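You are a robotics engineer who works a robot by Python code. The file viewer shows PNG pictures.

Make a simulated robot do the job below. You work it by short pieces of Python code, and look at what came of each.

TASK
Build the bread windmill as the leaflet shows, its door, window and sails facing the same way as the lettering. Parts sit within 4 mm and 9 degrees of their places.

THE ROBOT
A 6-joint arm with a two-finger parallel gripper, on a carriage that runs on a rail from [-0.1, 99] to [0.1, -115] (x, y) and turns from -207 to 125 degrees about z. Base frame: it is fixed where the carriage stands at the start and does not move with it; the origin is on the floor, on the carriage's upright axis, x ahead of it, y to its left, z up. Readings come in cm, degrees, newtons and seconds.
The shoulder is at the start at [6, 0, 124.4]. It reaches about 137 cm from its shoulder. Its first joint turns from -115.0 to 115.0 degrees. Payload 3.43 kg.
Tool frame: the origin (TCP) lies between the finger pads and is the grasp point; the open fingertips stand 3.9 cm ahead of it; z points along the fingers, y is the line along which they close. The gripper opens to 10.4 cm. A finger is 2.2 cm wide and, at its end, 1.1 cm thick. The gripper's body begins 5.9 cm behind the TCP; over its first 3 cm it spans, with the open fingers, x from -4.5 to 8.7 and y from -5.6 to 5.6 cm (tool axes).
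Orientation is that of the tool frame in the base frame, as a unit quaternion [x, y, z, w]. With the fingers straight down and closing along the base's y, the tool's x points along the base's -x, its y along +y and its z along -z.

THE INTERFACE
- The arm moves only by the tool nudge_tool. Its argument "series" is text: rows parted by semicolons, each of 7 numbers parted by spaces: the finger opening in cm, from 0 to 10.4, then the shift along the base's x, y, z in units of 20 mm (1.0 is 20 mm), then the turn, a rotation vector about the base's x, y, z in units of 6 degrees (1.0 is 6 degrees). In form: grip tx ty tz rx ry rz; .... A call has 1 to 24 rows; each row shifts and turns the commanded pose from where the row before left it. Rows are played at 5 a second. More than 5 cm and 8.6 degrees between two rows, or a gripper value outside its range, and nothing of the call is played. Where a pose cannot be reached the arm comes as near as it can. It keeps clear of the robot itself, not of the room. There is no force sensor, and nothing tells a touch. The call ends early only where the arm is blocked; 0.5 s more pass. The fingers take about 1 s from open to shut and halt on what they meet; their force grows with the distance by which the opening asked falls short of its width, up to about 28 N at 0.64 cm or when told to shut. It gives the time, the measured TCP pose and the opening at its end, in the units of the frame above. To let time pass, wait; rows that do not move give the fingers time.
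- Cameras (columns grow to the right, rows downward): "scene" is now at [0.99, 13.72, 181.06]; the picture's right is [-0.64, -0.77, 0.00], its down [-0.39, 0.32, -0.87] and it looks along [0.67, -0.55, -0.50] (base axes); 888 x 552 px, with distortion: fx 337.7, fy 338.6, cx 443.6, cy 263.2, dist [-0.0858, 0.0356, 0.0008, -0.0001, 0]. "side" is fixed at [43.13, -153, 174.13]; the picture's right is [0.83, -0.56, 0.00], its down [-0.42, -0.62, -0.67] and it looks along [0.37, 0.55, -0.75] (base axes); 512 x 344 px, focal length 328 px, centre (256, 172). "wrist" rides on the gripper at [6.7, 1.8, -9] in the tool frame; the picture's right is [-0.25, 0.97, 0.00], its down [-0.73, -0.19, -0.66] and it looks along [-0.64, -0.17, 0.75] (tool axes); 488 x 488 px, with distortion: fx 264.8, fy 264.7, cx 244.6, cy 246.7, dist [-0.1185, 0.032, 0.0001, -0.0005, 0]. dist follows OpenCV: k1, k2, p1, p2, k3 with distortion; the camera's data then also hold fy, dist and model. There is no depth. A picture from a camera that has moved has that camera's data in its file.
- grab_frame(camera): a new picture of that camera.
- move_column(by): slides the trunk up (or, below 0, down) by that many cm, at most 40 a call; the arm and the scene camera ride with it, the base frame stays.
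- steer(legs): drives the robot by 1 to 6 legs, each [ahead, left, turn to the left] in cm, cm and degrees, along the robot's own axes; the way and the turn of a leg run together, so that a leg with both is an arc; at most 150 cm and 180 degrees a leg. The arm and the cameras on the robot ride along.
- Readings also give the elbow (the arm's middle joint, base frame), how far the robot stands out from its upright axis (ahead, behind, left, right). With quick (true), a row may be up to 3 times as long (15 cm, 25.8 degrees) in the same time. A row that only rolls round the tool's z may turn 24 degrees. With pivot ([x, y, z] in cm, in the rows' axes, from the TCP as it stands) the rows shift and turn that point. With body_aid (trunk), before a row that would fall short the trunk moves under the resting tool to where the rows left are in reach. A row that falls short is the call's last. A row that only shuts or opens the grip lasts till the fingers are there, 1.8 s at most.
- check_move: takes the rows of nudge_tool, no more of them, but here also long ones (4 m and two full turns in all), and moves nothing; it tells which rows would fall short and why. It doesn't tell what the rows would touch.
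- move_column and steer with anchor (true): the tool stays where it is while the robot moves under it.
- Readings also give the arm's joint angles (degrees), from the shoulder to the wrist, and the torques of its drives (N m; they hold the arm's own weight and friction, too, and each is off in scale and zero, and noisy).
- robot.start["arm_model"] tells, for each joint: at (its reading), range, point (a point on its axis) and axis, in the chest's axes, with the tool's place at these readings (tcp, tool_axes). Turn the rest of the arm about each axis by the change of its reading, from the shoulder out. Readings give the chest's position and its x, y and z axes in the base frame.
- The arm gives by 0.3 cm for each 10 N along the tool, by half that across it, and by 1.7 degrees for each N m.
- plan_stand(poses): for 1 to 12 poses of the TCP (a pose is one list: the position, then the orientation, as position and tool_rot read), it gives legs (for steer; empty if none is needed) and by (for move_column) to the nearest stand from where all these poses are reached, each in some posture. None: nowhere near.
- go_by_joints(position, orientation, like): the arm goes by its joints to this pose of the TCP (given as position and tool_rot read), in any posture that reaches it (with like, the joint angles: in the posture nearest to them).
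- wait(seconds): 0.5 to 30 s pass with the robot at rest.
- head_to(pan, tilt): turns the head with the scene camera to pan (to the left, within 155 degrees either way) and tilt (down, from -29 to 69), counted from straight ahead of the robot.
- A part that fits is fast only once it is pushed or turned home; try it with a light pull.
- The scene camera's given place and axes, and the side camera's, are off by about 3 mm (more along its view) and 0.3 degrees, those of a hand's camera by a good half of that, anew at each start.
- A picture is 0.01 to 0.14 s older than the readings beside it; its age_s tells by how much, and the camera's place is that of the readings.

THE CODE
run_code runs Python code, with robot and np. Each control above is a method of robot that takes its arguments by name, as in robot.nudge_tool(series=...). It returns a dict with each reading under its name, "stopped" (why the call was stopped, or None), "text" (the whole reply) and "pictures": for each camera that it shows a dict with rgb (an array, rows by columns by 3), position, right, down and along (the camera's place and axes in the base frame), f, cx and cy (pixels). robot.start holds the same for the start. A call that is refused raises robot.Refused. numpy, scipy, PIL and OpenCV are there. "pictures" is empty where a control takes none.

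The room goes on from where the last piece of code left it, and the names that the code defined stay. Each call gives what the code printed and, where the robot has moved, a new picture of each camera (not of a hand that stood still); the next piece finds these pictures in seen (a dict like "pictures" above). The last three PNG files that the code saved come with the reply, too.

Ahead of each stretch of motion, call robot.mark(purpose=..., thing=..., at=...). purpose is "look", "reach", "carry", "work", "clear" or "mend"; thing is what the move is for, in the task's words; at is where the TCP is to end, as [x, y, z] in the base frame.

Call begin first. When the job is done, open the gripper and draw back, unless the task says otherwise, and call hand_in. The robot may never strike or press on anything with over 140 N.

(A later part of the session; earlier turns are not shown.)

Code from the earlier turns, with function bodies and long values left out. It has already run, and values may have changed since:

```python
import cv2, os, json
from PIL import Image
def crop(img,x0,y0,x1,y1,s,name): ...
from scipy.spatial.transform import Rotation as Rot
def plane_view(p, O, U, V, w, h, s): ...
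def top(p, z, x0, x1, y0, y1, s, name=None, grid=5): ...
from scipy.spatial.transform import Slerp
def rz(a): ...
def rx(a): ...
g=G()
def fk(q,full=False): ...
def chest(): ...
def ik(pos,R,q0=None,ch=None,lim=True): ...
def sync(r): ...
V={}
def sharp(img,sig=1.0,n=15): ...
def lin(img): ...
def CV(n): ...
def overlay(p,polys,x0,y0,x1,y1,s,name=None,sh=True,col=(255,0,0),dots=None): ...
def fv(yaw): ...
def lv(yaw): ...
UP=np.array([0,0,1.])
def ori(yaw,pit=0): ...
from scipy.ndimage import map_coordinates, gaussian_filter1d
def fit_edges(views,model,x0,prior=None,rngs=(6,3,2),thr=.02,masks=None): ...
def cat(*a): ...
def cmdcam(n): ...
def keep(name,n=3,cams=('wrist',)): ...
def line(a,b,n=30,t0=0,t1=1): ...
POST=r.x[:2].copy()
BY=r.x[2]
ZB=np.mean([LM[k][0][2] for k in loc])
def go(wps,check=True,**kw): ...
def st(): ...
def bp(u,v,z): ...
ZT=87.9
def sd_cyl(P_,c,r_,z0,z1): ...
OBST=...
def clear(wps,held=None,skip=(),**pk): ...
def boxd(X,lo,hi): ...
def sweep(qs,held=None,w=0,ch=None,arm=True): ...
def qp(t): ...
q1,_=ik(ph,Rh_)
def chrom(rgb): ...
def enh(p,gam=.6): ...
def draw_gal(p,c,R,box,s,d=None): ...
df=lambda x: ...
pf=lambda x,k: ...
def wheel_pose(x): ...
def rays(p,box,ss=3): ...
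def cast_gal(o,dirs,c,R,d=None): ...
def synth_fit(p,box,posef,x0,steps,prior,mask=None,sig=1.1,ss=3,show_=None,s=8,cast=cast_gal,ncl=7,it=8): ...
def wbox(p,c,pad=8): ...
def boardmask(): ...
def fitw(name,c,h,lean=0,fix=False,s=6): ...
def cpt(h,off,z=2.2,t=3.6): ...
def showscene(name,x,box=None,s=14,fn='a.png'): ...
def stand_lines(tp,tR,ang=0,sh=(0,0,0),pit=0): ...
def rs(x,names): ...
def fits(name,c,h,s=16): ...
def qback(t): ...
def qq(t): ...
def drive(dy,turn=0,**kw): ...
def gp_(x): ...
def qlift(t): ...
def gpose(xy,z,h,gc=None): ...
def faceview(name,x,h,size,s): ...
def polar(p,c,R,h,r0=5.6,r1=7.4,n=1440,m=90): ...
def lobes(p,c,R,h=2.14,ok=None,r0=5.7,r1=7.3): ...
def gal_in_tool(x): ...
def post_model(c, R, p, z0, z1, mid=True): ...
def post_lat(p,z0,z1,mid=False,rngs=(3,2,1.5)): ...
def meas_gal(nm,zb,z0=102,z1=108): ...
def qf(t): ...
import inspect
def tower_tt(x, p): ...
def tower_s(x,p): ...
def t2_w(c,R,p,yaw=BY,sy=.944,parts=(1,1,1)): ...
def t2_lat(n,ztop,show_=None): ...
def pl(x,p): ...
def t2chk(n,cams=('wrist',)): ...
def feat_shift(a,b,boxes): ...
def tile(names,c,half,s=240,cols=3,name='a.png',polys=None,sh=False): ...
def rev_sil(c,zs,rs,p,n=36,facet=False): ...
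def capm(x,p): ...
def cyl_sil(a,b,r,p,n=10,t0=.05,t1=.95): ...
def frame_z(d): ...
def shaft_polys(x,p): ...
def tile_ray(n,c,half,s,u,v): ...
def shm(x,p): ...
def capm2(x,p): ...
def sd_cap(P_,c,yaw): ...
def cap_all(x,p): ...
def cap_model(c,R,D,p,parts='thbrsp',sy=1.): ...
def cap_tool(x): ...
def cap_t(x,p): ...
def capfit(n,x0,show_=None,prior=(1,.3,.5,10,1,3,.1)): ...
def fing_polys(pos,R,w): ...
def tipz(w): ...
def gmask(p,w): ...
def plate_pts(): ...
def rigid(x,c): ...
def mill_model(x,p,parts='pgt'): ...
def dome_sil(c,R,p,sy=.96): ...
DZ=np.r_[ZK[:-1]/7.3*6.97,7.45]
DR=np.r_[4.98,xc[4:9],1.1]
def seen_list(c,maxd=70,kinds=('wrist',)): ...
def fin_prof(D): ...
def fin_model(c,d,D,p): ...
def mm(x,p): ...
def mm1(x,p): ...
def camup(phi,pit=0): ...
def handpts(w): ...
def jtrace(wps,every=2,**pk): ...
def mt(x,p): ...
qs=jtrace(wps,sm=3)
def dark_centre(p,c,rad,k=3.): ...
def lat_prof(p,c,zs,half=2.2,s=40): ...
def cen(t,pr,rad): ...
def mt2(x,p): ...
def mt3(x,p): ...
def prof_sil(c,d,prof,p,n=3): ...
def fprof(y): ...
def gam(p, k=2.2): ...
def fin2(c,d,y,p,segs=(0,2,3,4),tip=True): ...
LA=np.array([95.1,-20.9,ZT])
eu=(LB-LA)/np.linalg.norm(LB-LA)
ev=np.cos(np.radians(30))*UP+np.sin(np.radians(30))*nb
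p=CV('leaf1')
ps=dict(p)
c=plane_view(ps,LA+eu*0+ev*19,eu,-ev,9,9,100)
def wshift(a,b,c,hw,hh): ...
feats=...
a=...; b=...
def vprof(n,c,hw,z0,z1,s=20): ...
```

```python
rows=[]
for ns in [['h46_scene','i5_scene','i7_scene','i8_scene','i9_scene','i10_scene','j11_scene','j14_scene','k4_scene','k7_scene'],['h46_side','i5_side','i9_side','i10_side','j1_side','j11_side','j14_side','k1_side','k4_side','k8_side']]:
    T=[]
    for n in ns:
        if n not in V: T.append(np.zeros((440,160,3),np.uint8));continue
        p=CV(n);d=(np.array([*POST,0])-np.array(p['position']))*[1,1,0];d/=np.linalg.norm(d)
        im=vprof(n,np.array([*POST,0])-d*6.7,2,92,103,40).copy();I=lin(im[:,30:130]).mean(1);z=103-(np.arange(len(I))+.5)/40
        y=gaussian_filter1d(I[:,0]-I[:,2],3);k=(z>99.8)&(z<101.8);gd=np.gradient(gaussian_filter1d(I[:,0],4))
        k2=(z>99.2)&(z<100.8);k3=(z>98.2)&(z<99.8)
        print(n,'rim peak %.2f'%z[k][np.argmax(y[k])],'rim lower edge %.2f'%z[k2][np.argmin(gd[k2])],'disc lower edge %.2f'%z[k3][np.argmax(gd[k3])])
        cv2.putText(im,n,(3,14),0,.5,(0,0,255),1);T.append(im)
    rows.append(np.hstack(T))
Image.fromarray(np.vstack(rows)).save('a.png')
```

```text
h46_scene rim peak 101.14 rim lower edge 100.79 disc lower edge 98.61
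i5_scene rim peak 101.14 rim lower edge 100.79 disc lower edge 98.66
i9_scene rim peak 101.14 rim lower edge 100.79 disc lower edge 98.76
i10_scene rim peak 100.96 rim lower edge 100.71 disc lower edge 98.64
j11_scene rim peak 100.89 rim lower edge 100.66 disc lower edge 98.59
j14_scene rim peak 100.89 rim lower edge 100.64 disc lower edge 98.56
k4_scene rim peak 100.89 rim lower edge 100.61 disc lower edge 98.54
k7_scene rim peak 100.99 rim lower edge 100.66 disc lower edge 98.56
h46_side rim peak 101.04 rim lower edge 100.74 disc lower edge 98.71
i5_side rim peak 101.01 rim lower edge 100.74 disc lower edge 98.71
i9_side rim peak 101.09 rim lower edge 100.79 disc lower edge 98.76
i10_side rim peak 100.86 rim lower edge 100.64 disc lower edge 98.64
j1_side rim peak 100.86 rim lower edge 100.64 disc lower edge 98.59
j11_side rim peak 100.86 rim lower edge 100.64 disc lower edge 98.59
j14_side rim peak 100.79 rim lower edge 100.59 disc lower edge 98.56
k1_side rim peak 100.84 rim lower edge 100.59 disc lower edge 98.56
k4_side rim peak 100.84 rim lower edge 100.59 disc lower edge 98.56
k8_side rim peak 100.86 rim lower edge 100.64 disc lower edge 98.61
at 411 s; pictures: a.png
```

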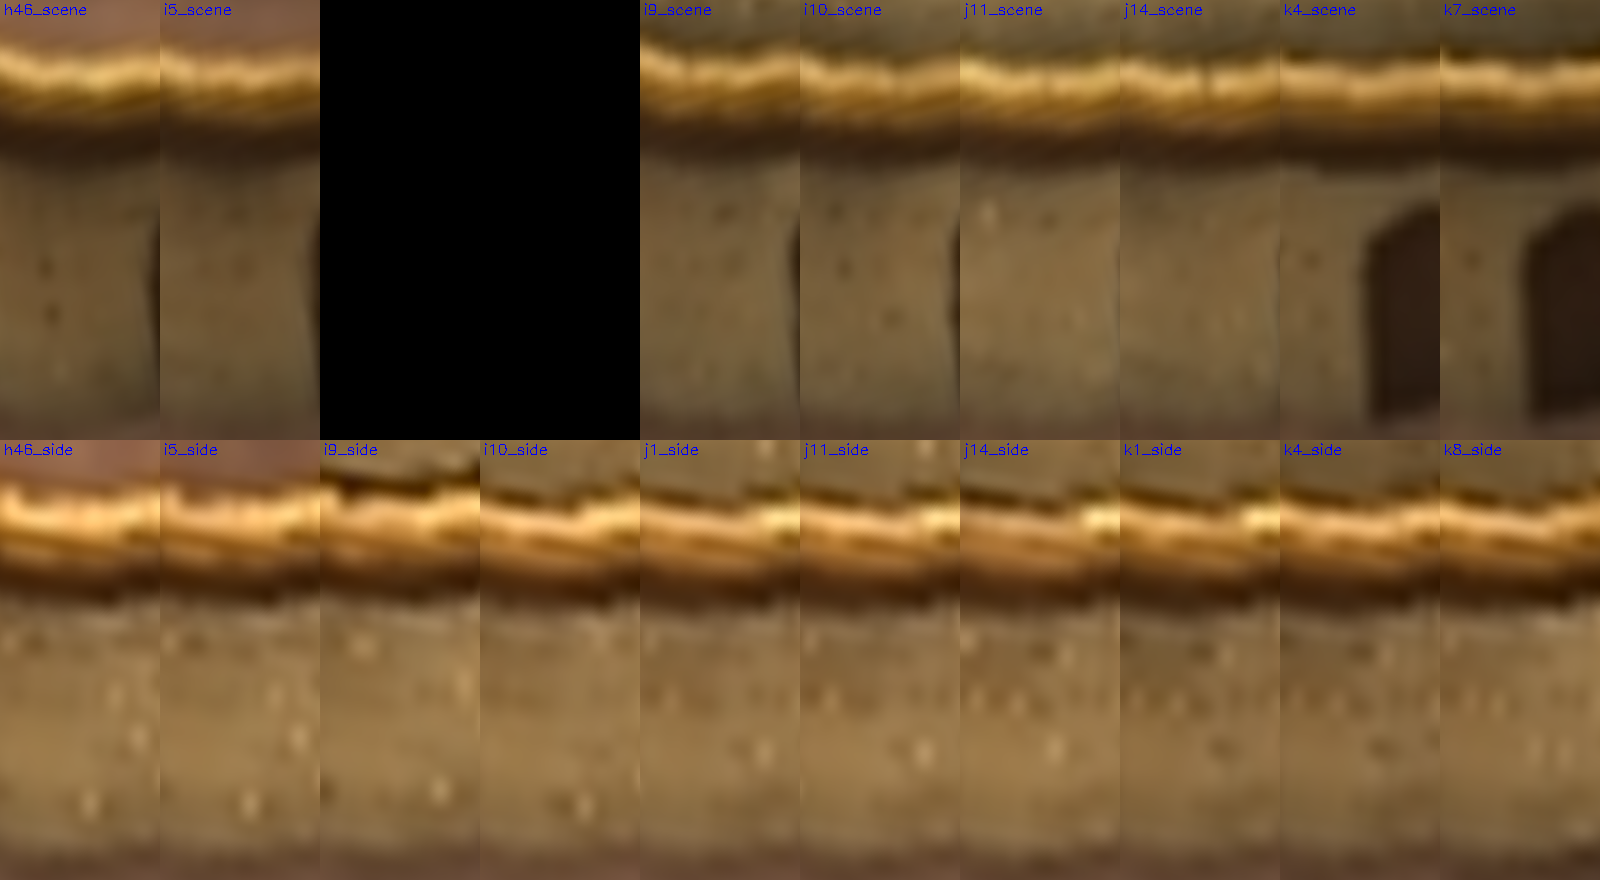

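```python
SD=np.array([113,-93.4,88.5]);SG=np.array([97.78,-95.83,90.06])
print(seen_list(SD,75));print(seen_list(SG,60))
ims=[top(CV(n),89.9,90,106,-114,-78,22,None,grid=0) for n in['w8','j14','h45','i9']]
ims2=[top(CV(n),88.5,103,123,-112,-76,22,None,grid=0) for n in['w8','j11','h45','w5']]
Image.fromarray(np.vstack([np.hstack(ims[:2]),np.hstack(ims[2:])])).save('a.png')
Image.fromarray(np.vstack([np.hstack(ims2[:2]),np.hstack(ims2[2:])])).save('b.png')
```

```text
[(35, 'h4', 55, -64), (53, 'w11', 18, 2), (53, 'w14', 19, 2), (56, 'w6', 17, 1), (56, 'w7', 19, 1), (62, 'j12', 34, -31), (62, 'j13', 34, -31), (62, 'w5', 36, 2), (63, 'h45', 40, -29), (64, 'j11', 36, -31), (65, 'w4', 34, -23), (73, 'w3', 29, -38), (74, 'w2', 29, -38)]
[(24, 'k1', 37, 17), (37, 'w13', 22, -1), (38, 'w10', 21, -1), (38, 'w11', 23, -2), (38, 'w12', 22, -1), (38, 'w14', 24, -1), (38, 'w9', 21, -1), (39, 'w8', 20, -1), (41, 'w6', 21, -2), (42, 'w7', 24, -2), (49, 'i10', 39, -52), (49, 'i9', 39, -52), (49, 'w5', 45, -1), (51, 'i8', 41, -53), (52, 'j13', 39, -45), (52, 'j14', 39, -45), (53, 'i7', 44, -53), (53, 'j12', 39, -45), (54, 'j11', 41, -46), (54, 'w19', 50, -45), (54, 'w4', 39, -34), (55, 'w21', 47, -52), (56, 'i6', 47, -53), (56, 'w20', 48, -52), (58, 'i5', 49, -53), (59, 'i11', 40, -58)]
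at 411 s; pictures: a.png, b.png
```

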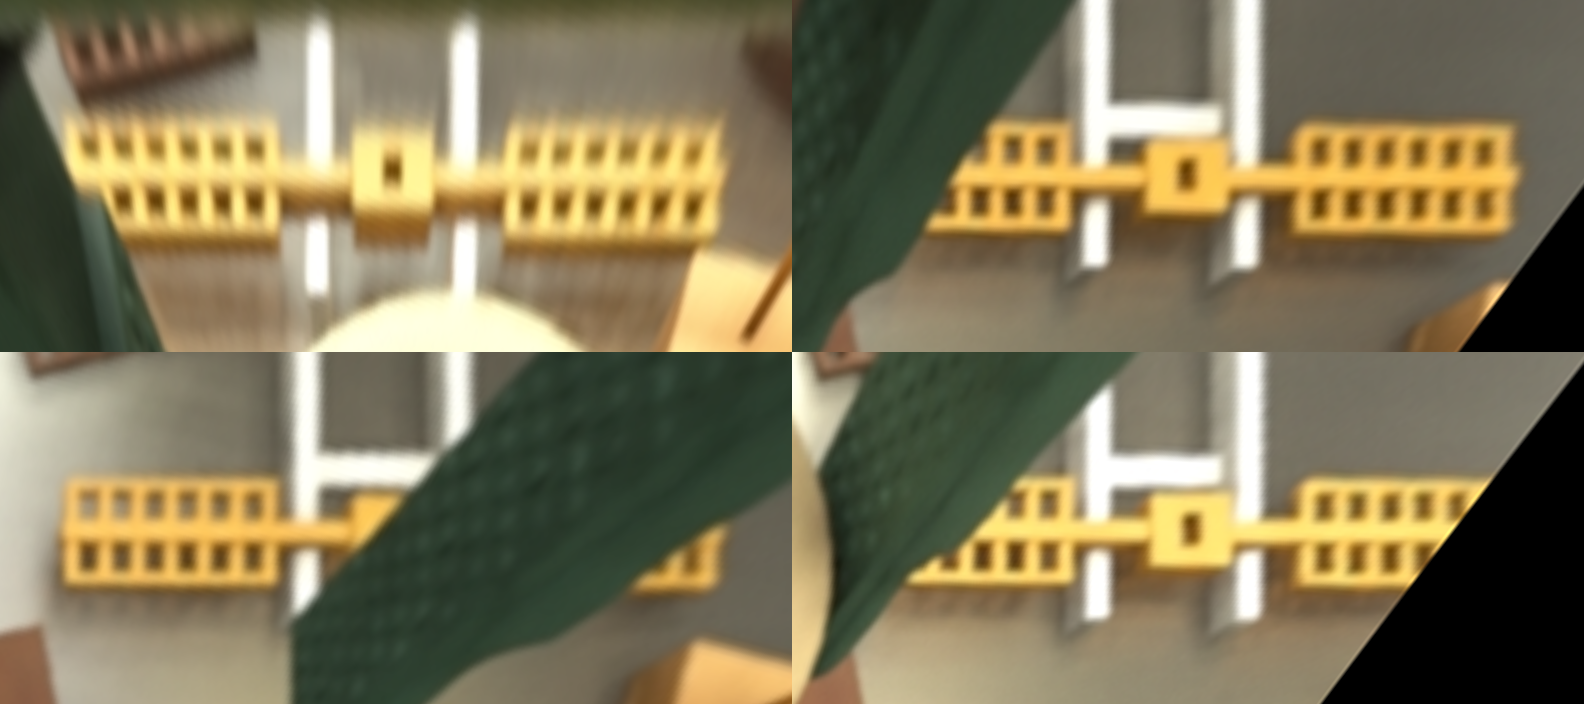

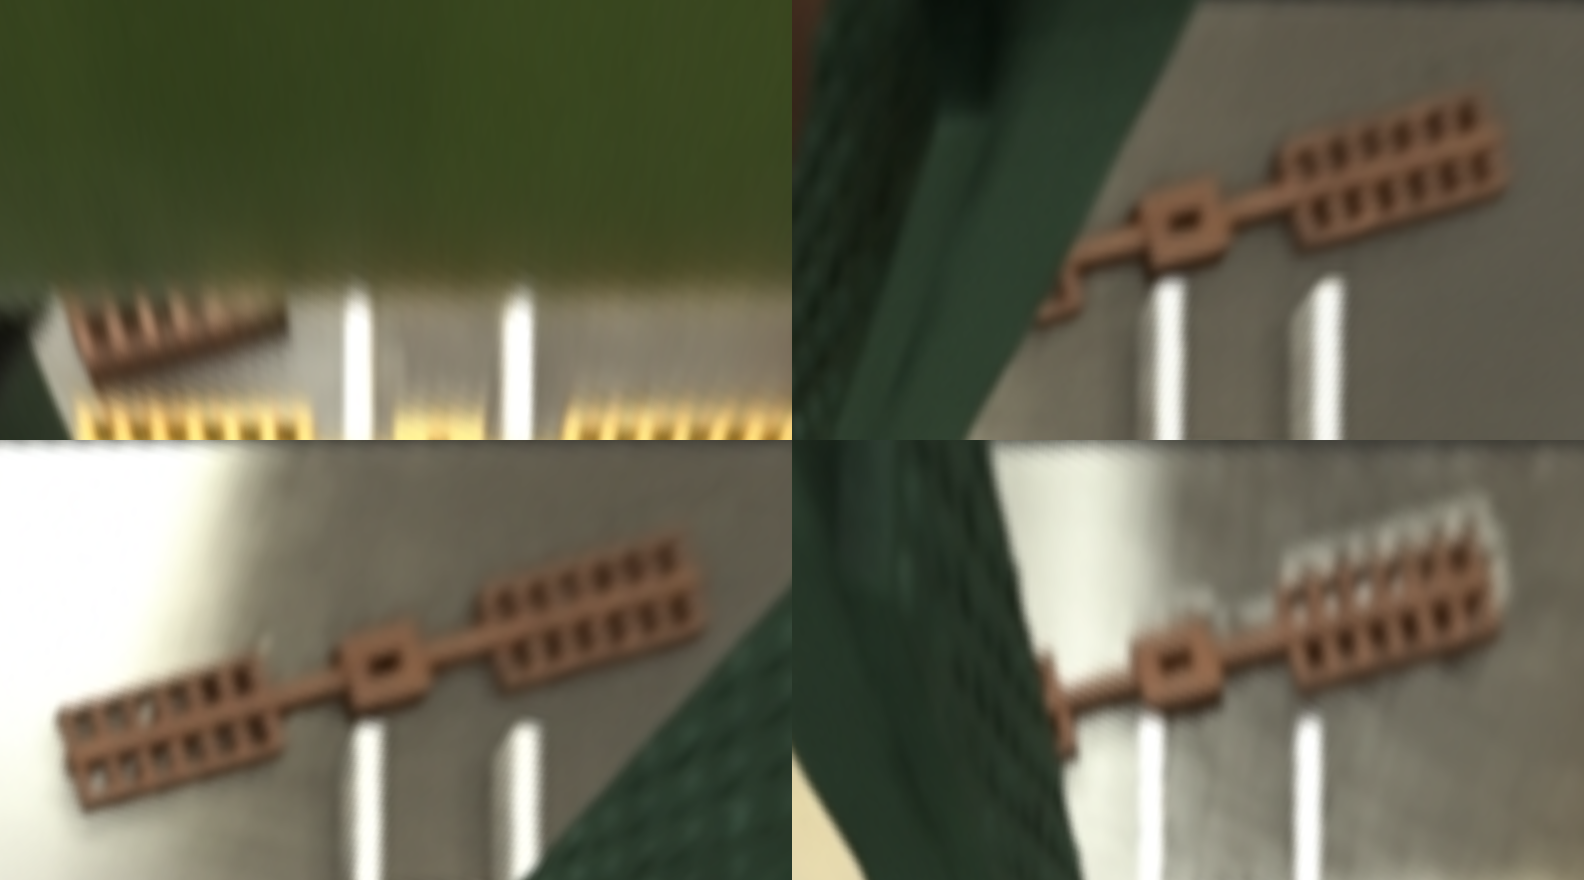

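```python
def lathe(prof,c,cls,n=24,ax=UP):
    F=frame_z(np.array(ax,float));a=np.linspace(0,2*np.pi,n+1);E=np.c_[np.cos(a),np.sin(a),0*a]@F.T;out=[]
    for (s0,r0),(s1,r1) in zip(prof[:-1],prof[1:]):
        for i in range(n): out.append((np.array([c+E[i]*r0+F[:,2]*s0,c+E[i+1]*r0+F[:,2]*s0,c+E[i+1]*r1+F[:,2]*s1,c+E[i]*r1+F[:,2]*s1]),cls))
    return out
def boxf(c,R,h,cls):
    out=[]
    for k in range(3):
        for s in(-1,1):
            i,j=(k+1)%3,(k+2)%3;Q=np.zeros((4,3));Q[:,k]=s;Q[:,i]=[-1,1,1,-1];Q[:,j]=np.array([-1,-1,1,1])*s;out.append((c+(Q*h)@R.T,cls[k] if isinstance(cls,tuple) else cls))
    return out
def mill_groups(zg,zc,zf,L=15.):
    Z=lambda z:np.array([0,0,z]);zs=zc+2.95;G=[]
    G.append(boxf(np.array([-3.5,0,-2]),np.eye(3),np.array([11,15,2]),(2,3,1)))
    G.append(lathe([(0,6),(zg,5.25)],Z(0),4));G.append(lathe([(0,6.8),(1.2,6.8)],Z(zg),5)+lathe([(1.2,6.95),(2.1,6.9),(2.1,6.1),(1.2,6.1),(1.2,0)],Z(zg),14))
    G.append(lathe([(zg+1.2,5.1),(zc,4.17)],Z(0),6));G.append(lathe(list(zip(DZ,DR))+[(7.45,0)],Z(zc),7))
    G.append(lathe([(max(-zf,-3.4),.3),(-.95,.3),(-.45,.95),(.45,.95),(1.1,.35),(3.17,.1),(3.17,0)],Z(zc+7.45+zf),9,12))
    G.append(lathe([(3.8,1.2),(7.9,1.2),(7.9,0)],Z(zs),8,12,[-1,0,0]))
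    for u,ang,cl in((-8.3,-45,10),(-9.1,45,11)):
        R=rx(ang);c=np.array([u,0,zs]);g_=boxf(c,R,np.array([.3,L,.5]),cl)
        for s in(-1,1): g_+=boxf(c+R@[0,s*(L+5.0)/2,0],R,np.array([.25,(L-5.2)/2,2.4]),cl)
        G.append(g_+boxf(c,R,np.array([.4,1.8,1.6]),cl))
    G.append(lathe([(9.55,1.7),(10.2,1.6),(10.9,1.1),(11.3,0)],Z(zs),12,12,[-1,0,0]))
    return G
NCL=16
def render_leaf(x,ow=4):
    az,el,s,asp,shr,ox,oy,zg,zc,zf,L=x[:11];az,el=np.radians([az,el])
    look=np.array([np.cos(az)*np.cos(el),np.sin(az)*np.cos(el),-np.sin(el)]);r=np.array([np.sin(az),-np.cos(az),0]);dn=np.cross(look,r)
    M=np.array([r*s+dn*shr*s,dn*s*asp]);ID=np.zeros((900,900),np.uint8);GI=np.zeros((900,900),np.uint8);SH=np.zeros((900,900),np.float32)
    for k,g_ in enumerate(mill_groups(zg,zc,zf,L)):
        fs=[]
        for Q,cl in g_:
            n=np.cross(Q[2]-Q[0],Q[3]-Q[1]);nn=np.linalg.norm(n)
            if nn<1e-9 or n@look>0: continue
            fs.append((-(Q.mean(0)@look),Q,cl,n@r/nn))
        for _,Q,cl,sh in sorted(fs,key=lambda a:a[0]):
            uv=((Q@M.T+[ox,oy])*16).round().astype(np.int32);cv2.fillConvexPoly(ID,uv,cl,8,4);cv2.fillConvexPoly(GI,uv,k+1,8,4);cv2.fillConvexPoly(SH,uv,float(sh),8,4)
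    K=cv2.getStructuringElement(cv2.MORPH_ELLIPSE,(ow+1,ow+1));E=cv2.dilate(GI,K)!=cv2.erode(GI,K);ID[E]=13;SH[E]=0
    return ID,SH
def leaf_design(x,sig,ow=4):
    ID,SH=render_leaf(x,ow);ch=[(ID==k).astype(np.float32) for k in range(15)]+[(ID==k)*SH for k in(4,6,7,9,14)]
    return np.stack([cv2.GaussianBlur(cv2.resize(c.astype(np.float32),(150,150),interpolation=cv2.INTER_AREA),(0,0),sig/6) for c in ch],-1)
def leaf_img(n,o=(12.5,10)): return lin(cv2.resize(plane_view(CV(n),LA+eu*o[0]+ev*o[1],eu,-ev,9,9,100),(150,150),interpolation=cv2.INTER_AREA))
okL=np.zeros((150,150),bool);okL[9:144,8:140]=1;okL[66:118,102:118]=0;okL[88:114,30:50]=0;okL[95:114,62:76]=0
def leaf_fit(I,x0,free,sig,ow=4,it=8,ok=okL):
    x=np.array(x0,float);steps=np.array([.5,.5,.15,.008,.008,2,2,.15,.15,.15,.15]);Y=I[ok]
    for _ in range(it):
        A=leaf_design(x,sig,ow)[ok];N=A.T@A+1e-3*np.eye(A.shape[1]);co=np.linalg.solve(N,A.T@Y);r=Y-A@co;J=[]
        for i in free:
            e=np.zeros(len(x));e[i]=steps[i];d=((leaf_design(x+e,sig,ow)-leaf_design(x-e,sig,ow))[ok]@co)/(2*steps[i]);d-=A@np.linalg.solve(N,A.T@d);J.append(d.ravel())
        J=np.array(J).T;dx=np.linalg.lstsq(J,r.ravel(),rcond=None)[0];x[free]+=dx
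        if np.all(np.abs(dx)<.2*steps[free]): break
    return x,float(np.sqrt((r**2).mean())),co
import time;t0=time.time()
I=leaf_img('leaf1');xl0=[27.2,21.5,18.9,1,0,469,641,7.5,18.5,1.3,15]
xl,e,co=leaf_fit(I,xl0,list(range(11)),12);print(xl.round(3),e,time.time()-t0)
S=leaf_design(xl,12)@co;f=lambda a:(255*np.clip(a,0,1)**(1/2.2)).astype(np.uint8)
Image.fromarray(cv2.resize(np.hstack([f(I),f(S)]),None,fx=6,fy=6,interpolation=cv2.INTER_CUBIC)).save('a.png')
```

```text
[ 27.61  22.08  18.73   1.     0.01 465.65 638.83   7.24  18.38   1.66  14.86] 0.03468737098062008 9.691341400146484
at 411 s; pictures: a.png
```

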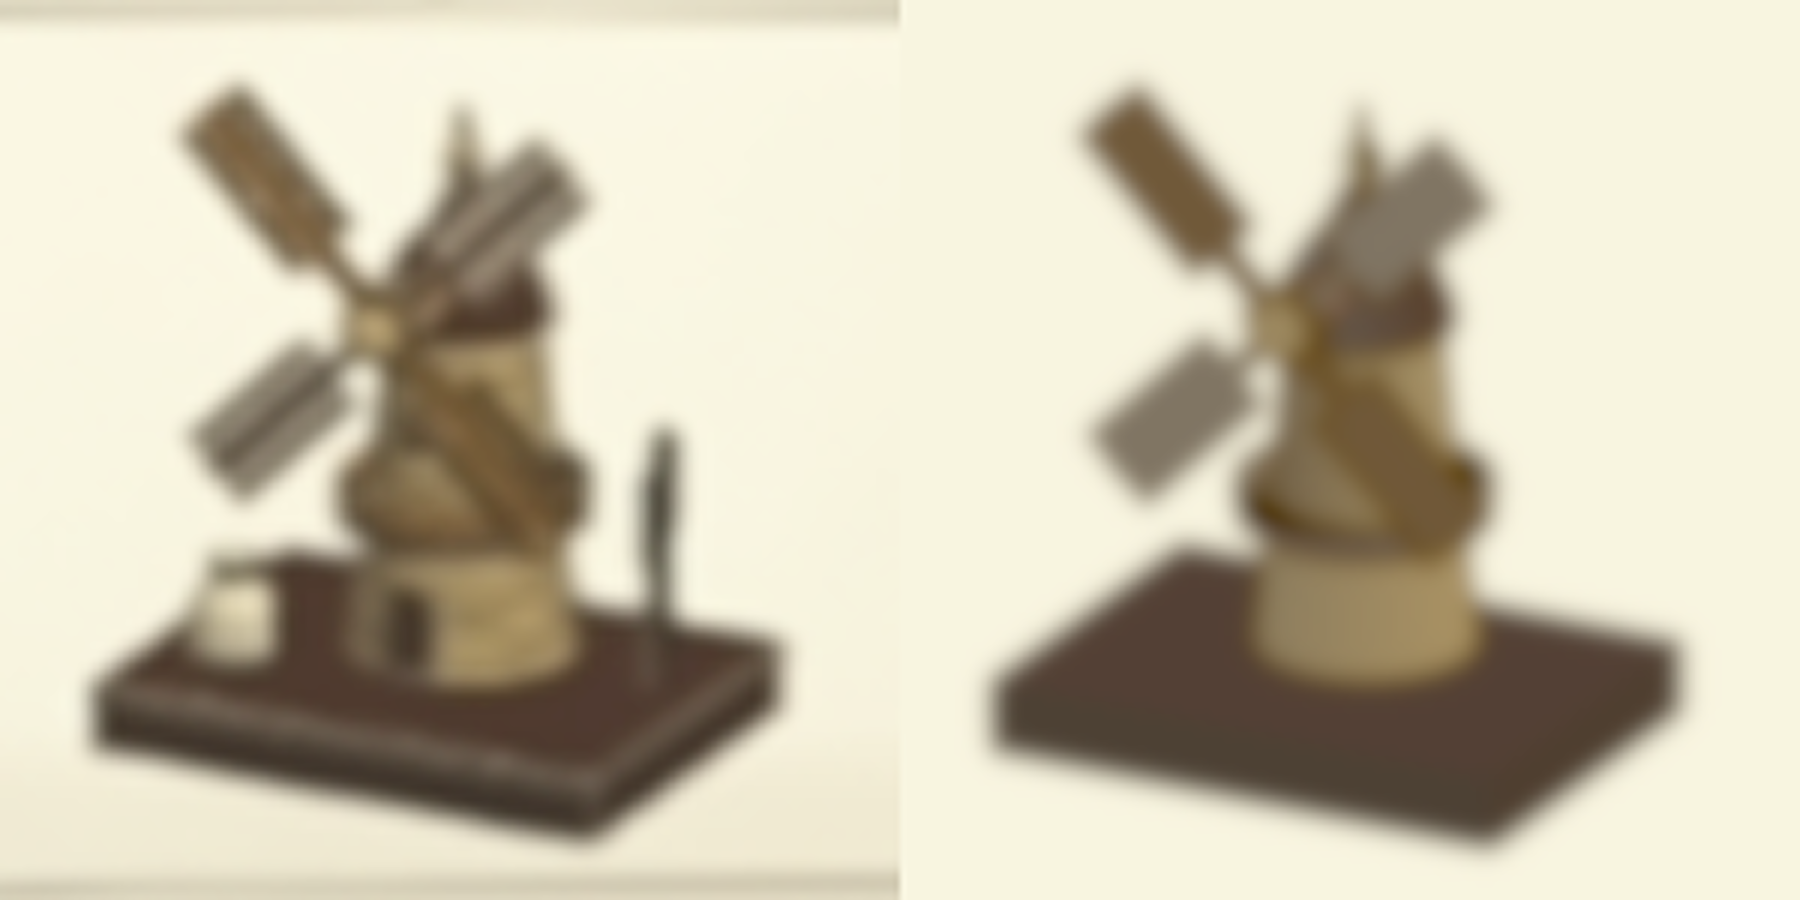

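```python
for n,sg in(('leaf1',10),('leaf1',14),('i7',16),('i6',17),('j11',17),('i5',17)):
    I=leaf_img(n)
    A=cv2.cvtColor(leaf_img('leaf1').astype(np.float32),cv2.COLOR_RGB2GRAY);B=cv2.cvtColor(I.astype(np.float32),cv2.COLOR_RGB2GRAY)
    r=cv2.matchTemplate(B,A[20:130,20:125],cv2.TM_CCOEFF_NORMED);j,i=np.unravel_index(r.argmax(),r.shape)
    o=(12.5+(i-20)*.06,10-(j-20)*.06);I=leaf_img(n,o)
    x,e,co=leaf_fit(I,np.r_[xl[:9],1.3,xl[10]],list(range(11)),sg);print(n,x.round(2),round(e,3))
```

```text
leaf1 [ 27.54  22.12  18.75   1.     0.01 465.7  638.65   7.25  18.37   1.61  14.85] 0.033
leaf1 [ 27.63  22.19  18.71   1.     0.01 465.78 639.49   7.29  18.55   1.73  14.93] 0.04
i7 [ 27.32  22.51  18.83   0.99   0.01 468.61 639.34   7.18  18.56   1.72  14.83] 0.05
i6 [ 27.14  22.54  18.94   1.     0.01 465.41 639.36   7.04  18.32   1.9   14.75] 0.034
j11 [ 27.3   22.65  18.84   1.     0.02 469.37 641.3    7.19  18.5    1.83  14.85] 0.021
i5 [ 27.24  22.65  18.9    1.01   0.01 464.73 637.44   7.03  18.2    1.69  14.74] 0.042
at 411 s; pictures: none, as the robot has not moved
```

```python
def mount(ang):
    """fingers along the shaft; tool x turned from straight down towards the left by ang"""
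    z=fv(BY);x=-UP*np.cos(np.radians(ang))+lv(BY)*np.sin(np.radians(ang));return np.c_[x,np.cross(z,x),z]
ZS=113.0
print(chest())
for nm,pos,R,q0 in[('pick',[113,-93.4,90.7],ori(-75),[9,60,0,70,0,50,75]),('mountB',bp(-10.5,0,ZS),mount(45),[0,10,0,140,0,-70,45]),('pre',bp(-18,0,ZS),mount(45),[0,10,0,140,0,-70,45]),('mountG',bp(-11.3,0,ZS),mount(135),[0,10,0,140,0,-70,135]),('side',bp(-16,-22,ZS),mount(45),[0,10,0,140,0,-70,45])]:
    q,e=ik(pos,R,q0);print(nm,np.round(pos,1),q.round(1),round(e,2))
```

```text
(array([  0.01, -76.97, 103.93]), array([[ 1.,  0.,  0.],
       [-0.,  1., -0.],
       [-0.,  0.,  1.]]))
pick [113.  -93.4  90.7] [ 8.5 65.8  0.  50.1 -0.  64.2 66.3] 0.0
mountB [ 71.5 -68.3 113. ] [ -6.1  32.8   0.  147.   -5.1 -89.3  45. ] 1.41
pre [ 64.2 -69.7 113. ] [ -4.3  28.6   0.  147.   -8.6 -81.4  45.7] 8.49
mountG [ 70.8 -68.4 113. ] [ -6.   32.5   0.  147.   -5.4 -88.8 135.1] 2.18
side [ 70.3 -90.9 113. ] [ 22.4  33.4   0.  146.2 -33.4 -89.7  45.2] 0.0
at 411 s; pictures: none, as the robot has not moved
```

```python
print(fk(np.array(g.last['joint angles']),True)[2], g.last['trunk travel left (down, up)'])
def ch_of(y,hd,z): return (np.array([0.2,y,z])+rz(hd)@[-.25,0,0],rz(hd))
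tests=[('dark',[113,-93.4,90.7],ori(-75),[9,60,0,70,0,50,75]),('gold',[97.8,-95.8,92.2],ori(-90),[9,60,0,70,0,50,75]),('seat',bp(-10.5,0,ZS),mount(45),[0,10,0,140,0,-70,45]),('pre',bp(-18.5,0,ZS),mount(45),[0,10,0,140,0,-70,45]),('side',bp(-18.5,-14,ZS+3),mount(45),[0,10,0,140,0,-70,45])]
for y,hd,z in[(-77,0,124),(-77,0,134),(-77,0,75),(-77,0,65),(-95,12,75),(-100,18,104),(-108,22,104),(-114,26,104),(-108,22,90),(-108,22,118)]:
    print(y,hd,z)
    for nm,pos,R,q0 in tests:
        q,e=ik(pos,R,q0,ch_of(y,hd,z));print('   ',nm,q[[0,1,3,4,5,6]].round(),'' if e<.05 else 'ERR %.1f'%e)
```

```text
[[  6.     0.   -10.  ]
 [  6.     0.     0.  ]
 [ 19.56  -2.03  15.5 ]
 [ 54.66  -7.27  48.6 ]
 [ 67.09  -9.13  39.63]
 [ 85.7  -11.91  14.65]
 [ 84.47  -5.01  14.66]] [-65.4, 33.6]
-77 0 124
    dark [ 9. 77. 49. -0. 54. 66.] 
    gold [12. 65. 82.  0. 34. 78.] 
    seat [  -6.   58.  147.   -6. -115.   43.] ERR 0.9
    pre [  -3.   59.  147.  -11. -115.   40.] ERR 8.8
    side [  17.   56.  147.  -34. -111.   32.] ERR 5.2
-77 0 134
    dark [ 9. 84. 44. -0. 52. 66.] 
    gold [12. 72. 79.  0. 30. 78.] 
    seat [  -6.   66.  143.   -6. -115.   42.] ERR 2.7
    pre [  -3.   67.  147.  -12. -115.   38.] ERR 7.7
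    side [  17.   66.  147.  -35. -115.   27.] ERR 3.3
-77 0 75
    dark [ 9. 61. 24. -0. 94. 66.] 
    gold [12. 41. 68.  0. 71. 78.] 
    seat [ -6.   4. 132.  -7. -47.  49.] 
    pre [ -5.  -2. 140.  -8. -48.  50.] 
    side [ 15.  -1. 134. -35. -49.  70.] 
-77 0 65
    dark [  9.  62.  10.   0. 105.  66.] ERR 2.2
    gold [12. 40. 58.  0. 82. 78.] 
    seat [ -6.  -1. 124.  -9. -33.  52.] 
    pre [ -5.  -7. 130. -11. -33.  54.] 
    side [ 15.  -5. 124. -45. -38.  83.] 
-95 12 75
    dark [12. 58. 31. -0. 90. 75.] 
    gold [13. 39. 71.  0. 69. 89.] 
    seat [-14.   8. 128.  20. -48.  31.] 
    pre [-17.   2. 135.  23. -50.  29.] 
    side [  3.  -1. 134.  -3. -43.  47.] 
-100 18 104
    dark [15. 65. 52.  0. 63. 78.] 
    gold [16. 51. 84.  0. 44. 92.] 
    seat [-12.  34. 140.  19. -85.  43.] 
    pre [-16.  33. 147.  24. -89.  45.] ERR 1.8
    side [  3.  27. 147.   5. -82.  44.] ERR 4.2
-108 22 104
    dark [15. 66. 50.  0. 64. 82.] 
    gold [16. 52. 83.  0. 45. 96.] 
    seat [-15.  35. 135.  26. -81.  41.] 
    pre [-19.  34. 144.  30. -88.  44.] 
    side [ -3.  29. 147.  15. -85.  44.] ERR 1.6
-114 26 104
    dark [16. 67. 47.  0. 66. 85.] 
    gold [ 16.  52.  82.   0.  46. 100.] 
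    seat [-15.  36. 130.  31. -79.  38.] 
    pre [-19.  35. 139.  35. -84.  41.] 
    side [ -5.  30. 146.  20. -86.  44.] 
-108 22 90
    dark [15. 61. 44.  0. 75. 82.] 
    gold [16. 45. 79.  0. 56. 96.] 
    seat [-15.  23. 130.  29. -66.  32.] 
    pre [-19.  19. 138.  32. -71.  33.] 
    side [ -3.  13. 142.  15. -66.  39.] 
-108 22 118
    dark [15. 73. 51.  0. 56. 82.] 
    gold [16. 60. 84.  0. 36. 96.] 
    seat [-15.  50. 136.  26. -95.  47.] 
    pre [ -19.   50.  144.   31. -102.   52.] 
    side [  -3.   47.  147.   16. -104.   49.] ERR 3.2
at 411 s; pictures: none, as the robot has not moved
```

```python
for y,hd,z in[(-92,9,86),(-92,9,82),(-96,11,86),(-88,6,82)]:
    print(y,hd,z)
    for nm,pos,R,q0 in tests:
        q,e=ik(pos,R,q0,ch_of(y,hd,z));print('   ',nm,q[[0,1,3,4,5,6]].round(),'' if e<.05 else 'ERR %.1f'%e)
print(robot.plan_stand(poses=[[*map(float,pos),*map(float,Rot.from_matrix(R).as_quat())] for nm,pos,R,q0 in tests])['text'])
print(robot.plan_stand(poses=[[*map(float,pos),*map(float,Rot.from_matrix(R).as_quat())] for nm,pos,R,q0 in tests[:4]])['text'])
# which chest heights and J1 values did I use before?
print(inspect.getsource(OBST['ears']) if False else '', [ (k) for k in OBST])
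```

```text
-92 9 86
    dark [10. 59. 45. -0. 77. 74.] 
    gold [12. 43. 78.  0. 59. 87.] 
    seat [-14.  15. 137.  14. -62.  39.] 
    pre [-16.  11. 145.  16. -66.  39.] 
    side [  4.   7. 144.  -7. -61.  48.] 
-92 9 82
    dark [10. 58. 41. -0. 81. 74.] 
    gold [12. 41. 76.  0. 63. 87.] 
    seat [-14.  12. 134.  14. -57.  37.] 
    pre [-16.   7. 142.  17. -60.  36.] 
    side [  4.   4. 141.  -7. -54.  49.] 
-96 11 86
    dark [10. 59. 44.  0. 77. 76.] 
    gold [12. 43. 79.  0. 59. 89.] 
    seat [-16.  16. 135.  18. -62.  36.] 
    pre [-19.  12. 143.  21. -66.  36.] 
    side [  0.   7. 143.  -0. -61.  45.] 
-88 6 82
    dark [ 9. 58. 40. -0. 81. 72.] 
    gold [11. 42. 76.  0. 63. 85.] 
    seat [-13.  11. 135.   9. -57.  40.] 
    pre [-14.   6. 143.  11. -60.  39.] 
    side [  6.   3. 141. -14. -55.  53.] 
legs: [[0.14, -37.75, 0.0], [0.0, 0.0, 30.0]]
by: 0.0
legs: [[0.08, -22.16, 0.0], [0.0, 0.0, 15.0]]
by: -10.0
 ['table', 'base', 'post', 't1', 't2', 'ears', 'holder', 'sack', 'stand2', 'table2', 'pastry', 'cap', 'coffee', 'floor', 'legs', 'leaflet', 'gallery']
at 411 s; pictures: scene, wrist, side
```

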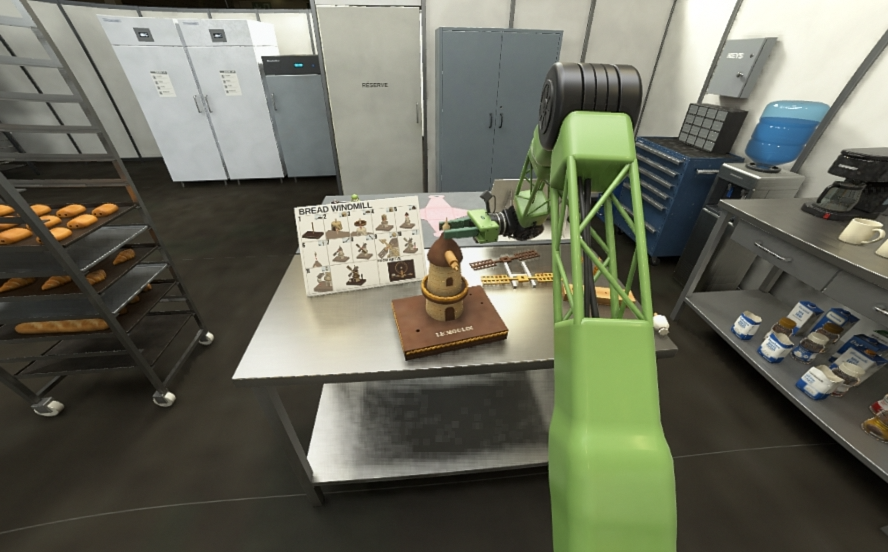

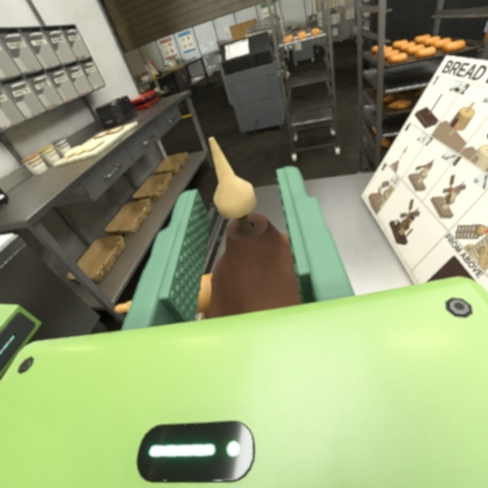

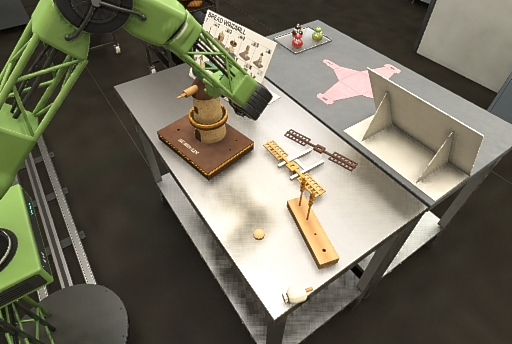

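```python
OBST['finial']=lambda P_:sd_cyl(P_,POST,1.0,117.5,122.6)
Rd=ori(-75);P1=np.array([111,-98,120.]);R1=ori(-85)
sl=Slerp([0,1],Rot.from_matrix([g.R,R1]))
wps=[(g.pos-fv(100)*4.5+UP*1.0,None,4.0,1.6),(np.array([90,-81,121.5]),sl(.3).as_matrix(),4.2,3.5),(P1,R1,4.4,3.5)]
clear(wps,w=8);qs=jtrace(wps,every=4,w=8);sweep(qs,None,4.2)
q1=qs[-1];sweep([q1]*5,None,4.4,[ch_of(-77-15*t,10*t,103.9) for t in(0,.5,1)]+[ch_of(-92,10,94),ch_of(-92,10,84)])
go(wps[:1],sm=1,quiet=True) if False else None
robot.mark(purpose='reach',thing='dark sail',at=[113,-93.4,90.7])
go(wps,w=8)
drive(-15,10)
r=robot.move_column(by=-19.5);sync(r);print(r['position'],r['chest position'],r['stopped'],r['joint angles'])
keep('m1',4,('wrist','scene','side'))
```

```text
Traceback (most recent call last):
  File "code237", line 5, in <module>
    clear(wps,w=8);qs=jtrace(wps,every=4,w=8);sweep(qs,None,4.2)
    ~~~~~^^^^^^^^^
  File "code78", line 38, in clear
    m=f(H).min()
      ~^^^
  File "code104", line 17, in leafd
    return np.minimum.reduce([boxd(Y,[0,0,-.3],[42,30,0]),boxd(F,[0,0,-.6],[42,19.4,-.2]),np.maximum(boxd(F,[8.2,0,-.6],[33.8,18,21]),Y[:,2])])
                              ~~~~^^^^^^^^^^^^^^^^^^^^^^^
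  File "code104", line 14, in boxd
    q=np.maximum(np.array(lo)-X,X-np.array(hi));return np.linalg.norm(np.maximum(q,0),axis=1)+np.minimum(q.max(1),0)
                 ~~~~~~~~~~~~^~
ValueError: operands could not be broadcast together with shapes (3,) (139,)
at 411 s; pictures: none, as the robot has not moved
```

```python
def _mk_leaf():
    A=np.array([95.1,-20.9,ZT]);B=np.array([101.66,-62.35,ZT]);u=(B-A)/np.linalg.norm(B-A);n=np.array([-u[1],u[0],0]);v=np.cos(np.radians(30))*UP+np.sin(np.radians(30))*n;w=np.cross(u,v)
    def f(P_):
        Q=P_-A;Y=np.c_[Q@u,Q@v,Q@w];F=np.c_[Q@u,Q@n,Q[:,2]]
        return np.minimum.reduce([boxd(Y,[0,0,-.3],[42,30.7,0]),boxd(F,[0,0,0],[42,19.4,.4]),np.maximum(boxd(F,[8.2,0,0],[33.8,18,21.6]),Y[:,2])])
    return f
OBST['leaflet']=_mk_leaf()
for k,f in OBST.items(): print(k,f(np.array([[100,-95,100.],[82,-66,115],[108,-42,95]])).round(1))
clear(wps,w=8);qs=jtrace(wps,every=4,w=8);sweep(qs,None,4.2)
q1=qs[-1];sweep([q1]*5,None,4.4,[ch_of(-77-15*t,10*t,103.9) for t in(0,.5,1)]+[ch_of(-92,10,94),ch_of(-92,10,84)])
```

```text
table [12.1 27.1  7.1]
base [18.9 23.1 23.1]
post [33.2  2.8 34.8]
t1 [28.4 15.9 30.1]
t2 [28.9  4.7 31. ]
ears [18.4 45.8 70.5]
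holder [17.4 47.2 67.7]
sack [42.2 67.1 92.7]
stand2 [27.2 52.8 50.4]
table2 [27.5 50.5 18.2]
pastry [61.  59.2 27. ]
cap [26.6 -2.  30.2]
coffee [137. 166. 190.]
floor [100. 115.  95.]
legs [38.9 68.3 74. ]
leaflet [34.1 30.9 -4.6]
gallery [27.  13.7 29. ]
finial [37.3  2.5 41.3]
17 rows; clearance {'post': (5.59, 0.0), 't2': (4.87, 0.0), 'cap': (0.59, 0.1), 'finial': (0.84, 0.5)}
0 [ 82.  -68.2 118.8] [  9.  41. 101.  75. 101.  36.] 
4 [ 84.6 -74.5 120.2] [ 12.  41.  95.  69. 100.  41.] 
8 [ 93.4 -83.8 121.3] [15. 43. 75. 47. 90. 56.] 
12 [103.5 -92.  120.5] [13. 49. 53. 21. 87. 68.] 
16 [111. -98. 120.] [11. 58. 31.  0. 91. 74.] 
{'post': (5.7, 0), 't2': (5.2, 0), 'cap': (0.7, 0), 'gallery': (13.1, 0), 'finial': (0.9, 1)}
{'table': (9.4, 4), 't2': (14.8, 4), 'ears': (14.5, 4), 'stand2': (11.0, 4), 'table2': (12.3, 4), 'cap': (13.3, 4)}
at 411 s; pictures: none, as the robot has not moved
```

```python
robot.mark(purpose='reach',thing='dark sail',at=[113,-93.4,90.7])
go(wps,w=8)
drive(-15,10)
r=robot.move_column(by=-19.5);sync(r);print(r['position'],r['chest position'],r['stopped'],r['joint angles'])
keep('m1',4,('wrist','scene','side'))
```

```text
t 415.9 pos [111.18, -97.99, 120.08] err [0.18 0.01 0.08] rot err [ 0.16  0.01 -0.06] grip 4.34 J [11.2, 58.6, 0.0, 30.4, 0.1, 91.0, 73.7] stopped None
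drive [0.39, -91.82, 9.9] [113.16, -93.26, 119.92] None 4.34 
[113.19, -93.37, 100.57] [0.12, -91.93, 84.56] None [11.2, 58.5, 0.0, 30.6, 0.1, 90.9, 73.7]
m1 pic-cmd [-0.03 -0.01 -0.15] [ 0.12 -0.08  0.14]
at 420 s; pictures: scene, wrist, side
```

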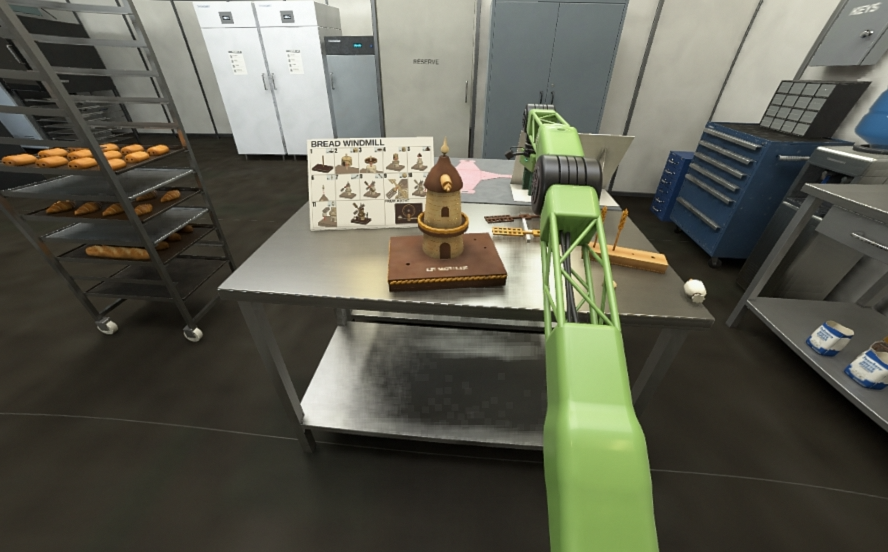

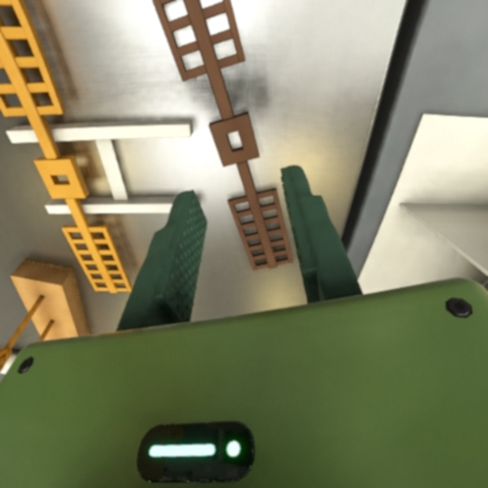

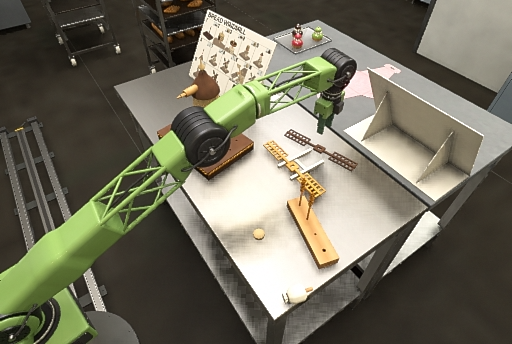

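```python
def rect(c,R,a,b,n=6,t=.75):
    L=[]
    for s in(-1,1): L+=[line(c+R@[-a*t,s*b,0],c+R@[a*t,s*b,0],n),line(c+R@[s*a,-b*t,0],c+R@[s*a,b*t,0],n)]
    return cat(*L)
p=cmdcam('m1')
a=top(p,88.7,106,120,-104,-83,40,None,grid=1);b=top(p,90.06,92,106,-106,-85,40,None,grid=1)
Image.fromarray(np.vstack([a,b])).save('a.png')
crop(p['rgb'],170,60,300,220,7,'b.png')
```

```text
at 420 s; pictures: a.png, b.png
```

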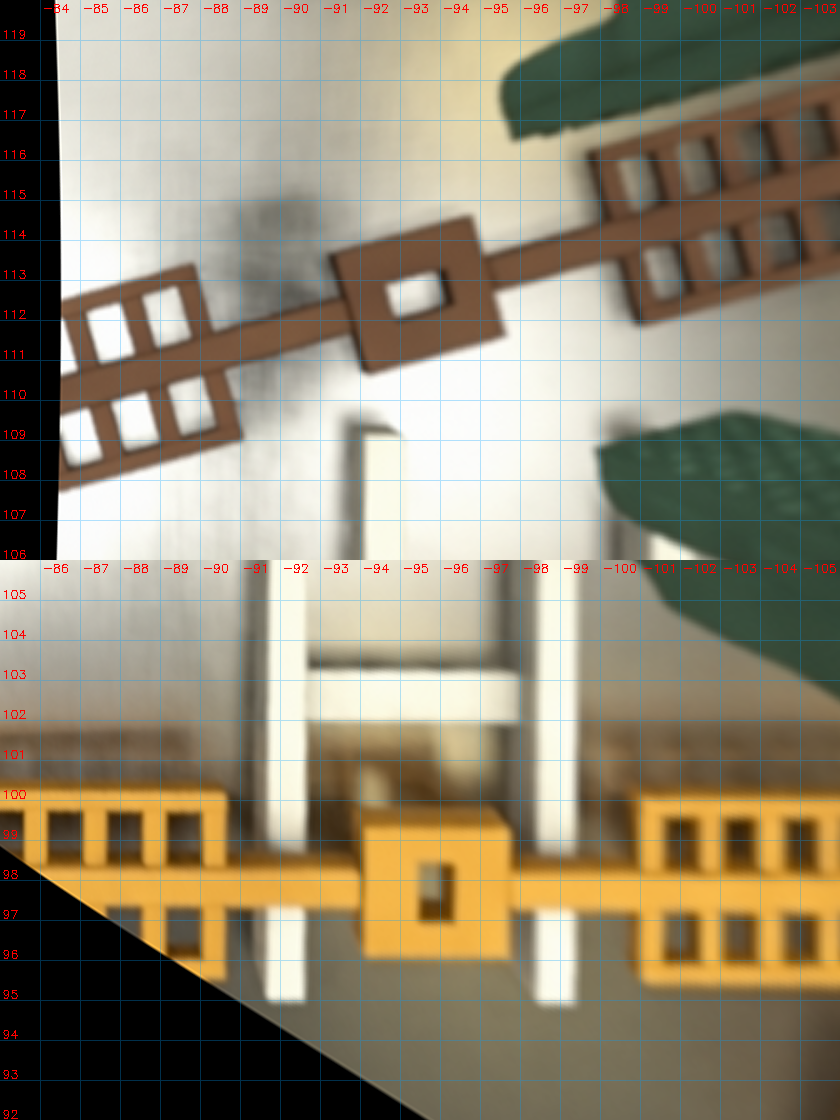

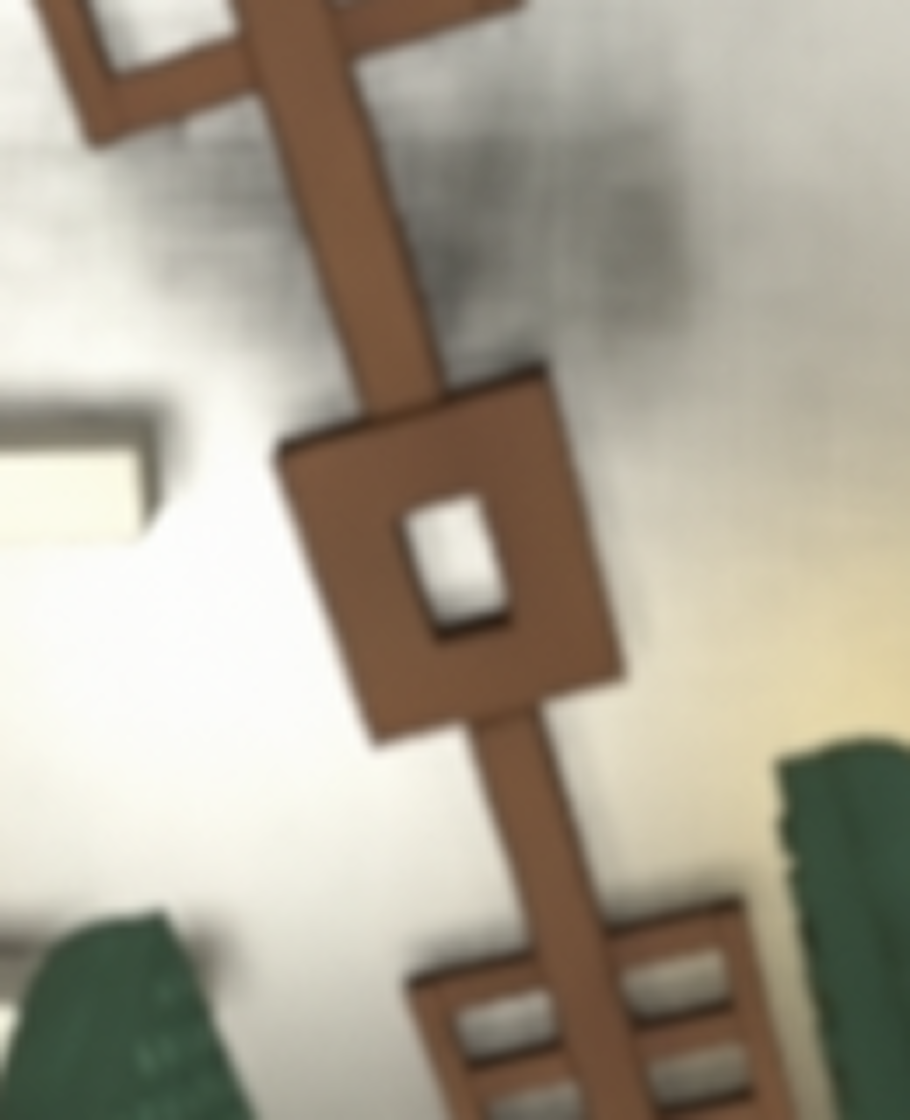

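```python
def hub_model(c,R,slot=(.75,.4),hub=(1.8,1.6),spar=True):
    L=[rect(c,R,*hub,n=8),rect(c,R,*slot,n=4,t=.6)]
    if spar:
        for s in(-1,1):
            for e in(-1,1): L.append(line(c+R@[e*2.3,s*.5,0],c+R@[e*4.6,s*.5,0],6))
    return cat(*L)
f=lambda x,p:hub_model(np.array([x[0],x[1],x[2]]),rz(x[3]),x[4:6],x[6:8])
x,sd,n_,md=fit_edges([p],f,[112.65,-93.55,88.7,105,.75,.4,1.8,1.6],prior=[1,1,.01,5,.2,.2,.2,.2],rngs=(3,2,1.5));print(x.round(2),sd.round(2),n_,md)
HD=x[:3].copy();DY=x[3];Rd=ori(DY-180);Gd=HD-.3*fv(DY);Gd[2]=ZT+.12+tipz(3.8)
go([(Gd+UP*4.5,Rd,4.0,2),(Gd+UP*2.4,Rd,3.9,1.0)],sm=1.5);st()
keep('m2',4);p=cmdcam('m2')
x,sd,n_,md=fit_edges([p],f,x,prior=[1,1,.01,5,.2,.2,.2,.2],rngs=(4,3,2,1.5),masks=[gmask(None,3.9)]);print(x.round(2),sd.round(2),n_,md);xm2=x
overlay(p,[a[None] for a in f(x,p)[0]],130,90,330,290,5,'a.png',sh=False)
```

```text
[112.62 -93.43  88.7  105.95   0.65   0.41   1.9    1.64] [0.01 0.01 0.01 0.17 0.02 0.02 0.01 0.01] 69 0.1511587638361435
t 422.3 pos [112.79, -93.68, 93.01] err [ 0.09  0.03 -0.11] rot err [ 0.14  0.18 -0.17] grip 3.91 J [11.4, 57.6, 0.0, 42.1, 0.1, 80.6, 72.6] stopped None
tq [1.52, -82.41, -0.82, -11.82, -0.25, 0.04, 0.12]
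m2 pic-cmd [-0.03  0.05 -0.08] [ 0.16  0.03 -0.07]
[112.64 -93.5   88.7  105.23   0.7    0.38   1.89   1.58] [0.01 0.01 0.01 0.11 0.01 0.01 0.01 0.01] 45 0.09813478358222846
at 422 s; pictures: scene, wrist, side, a.png
```

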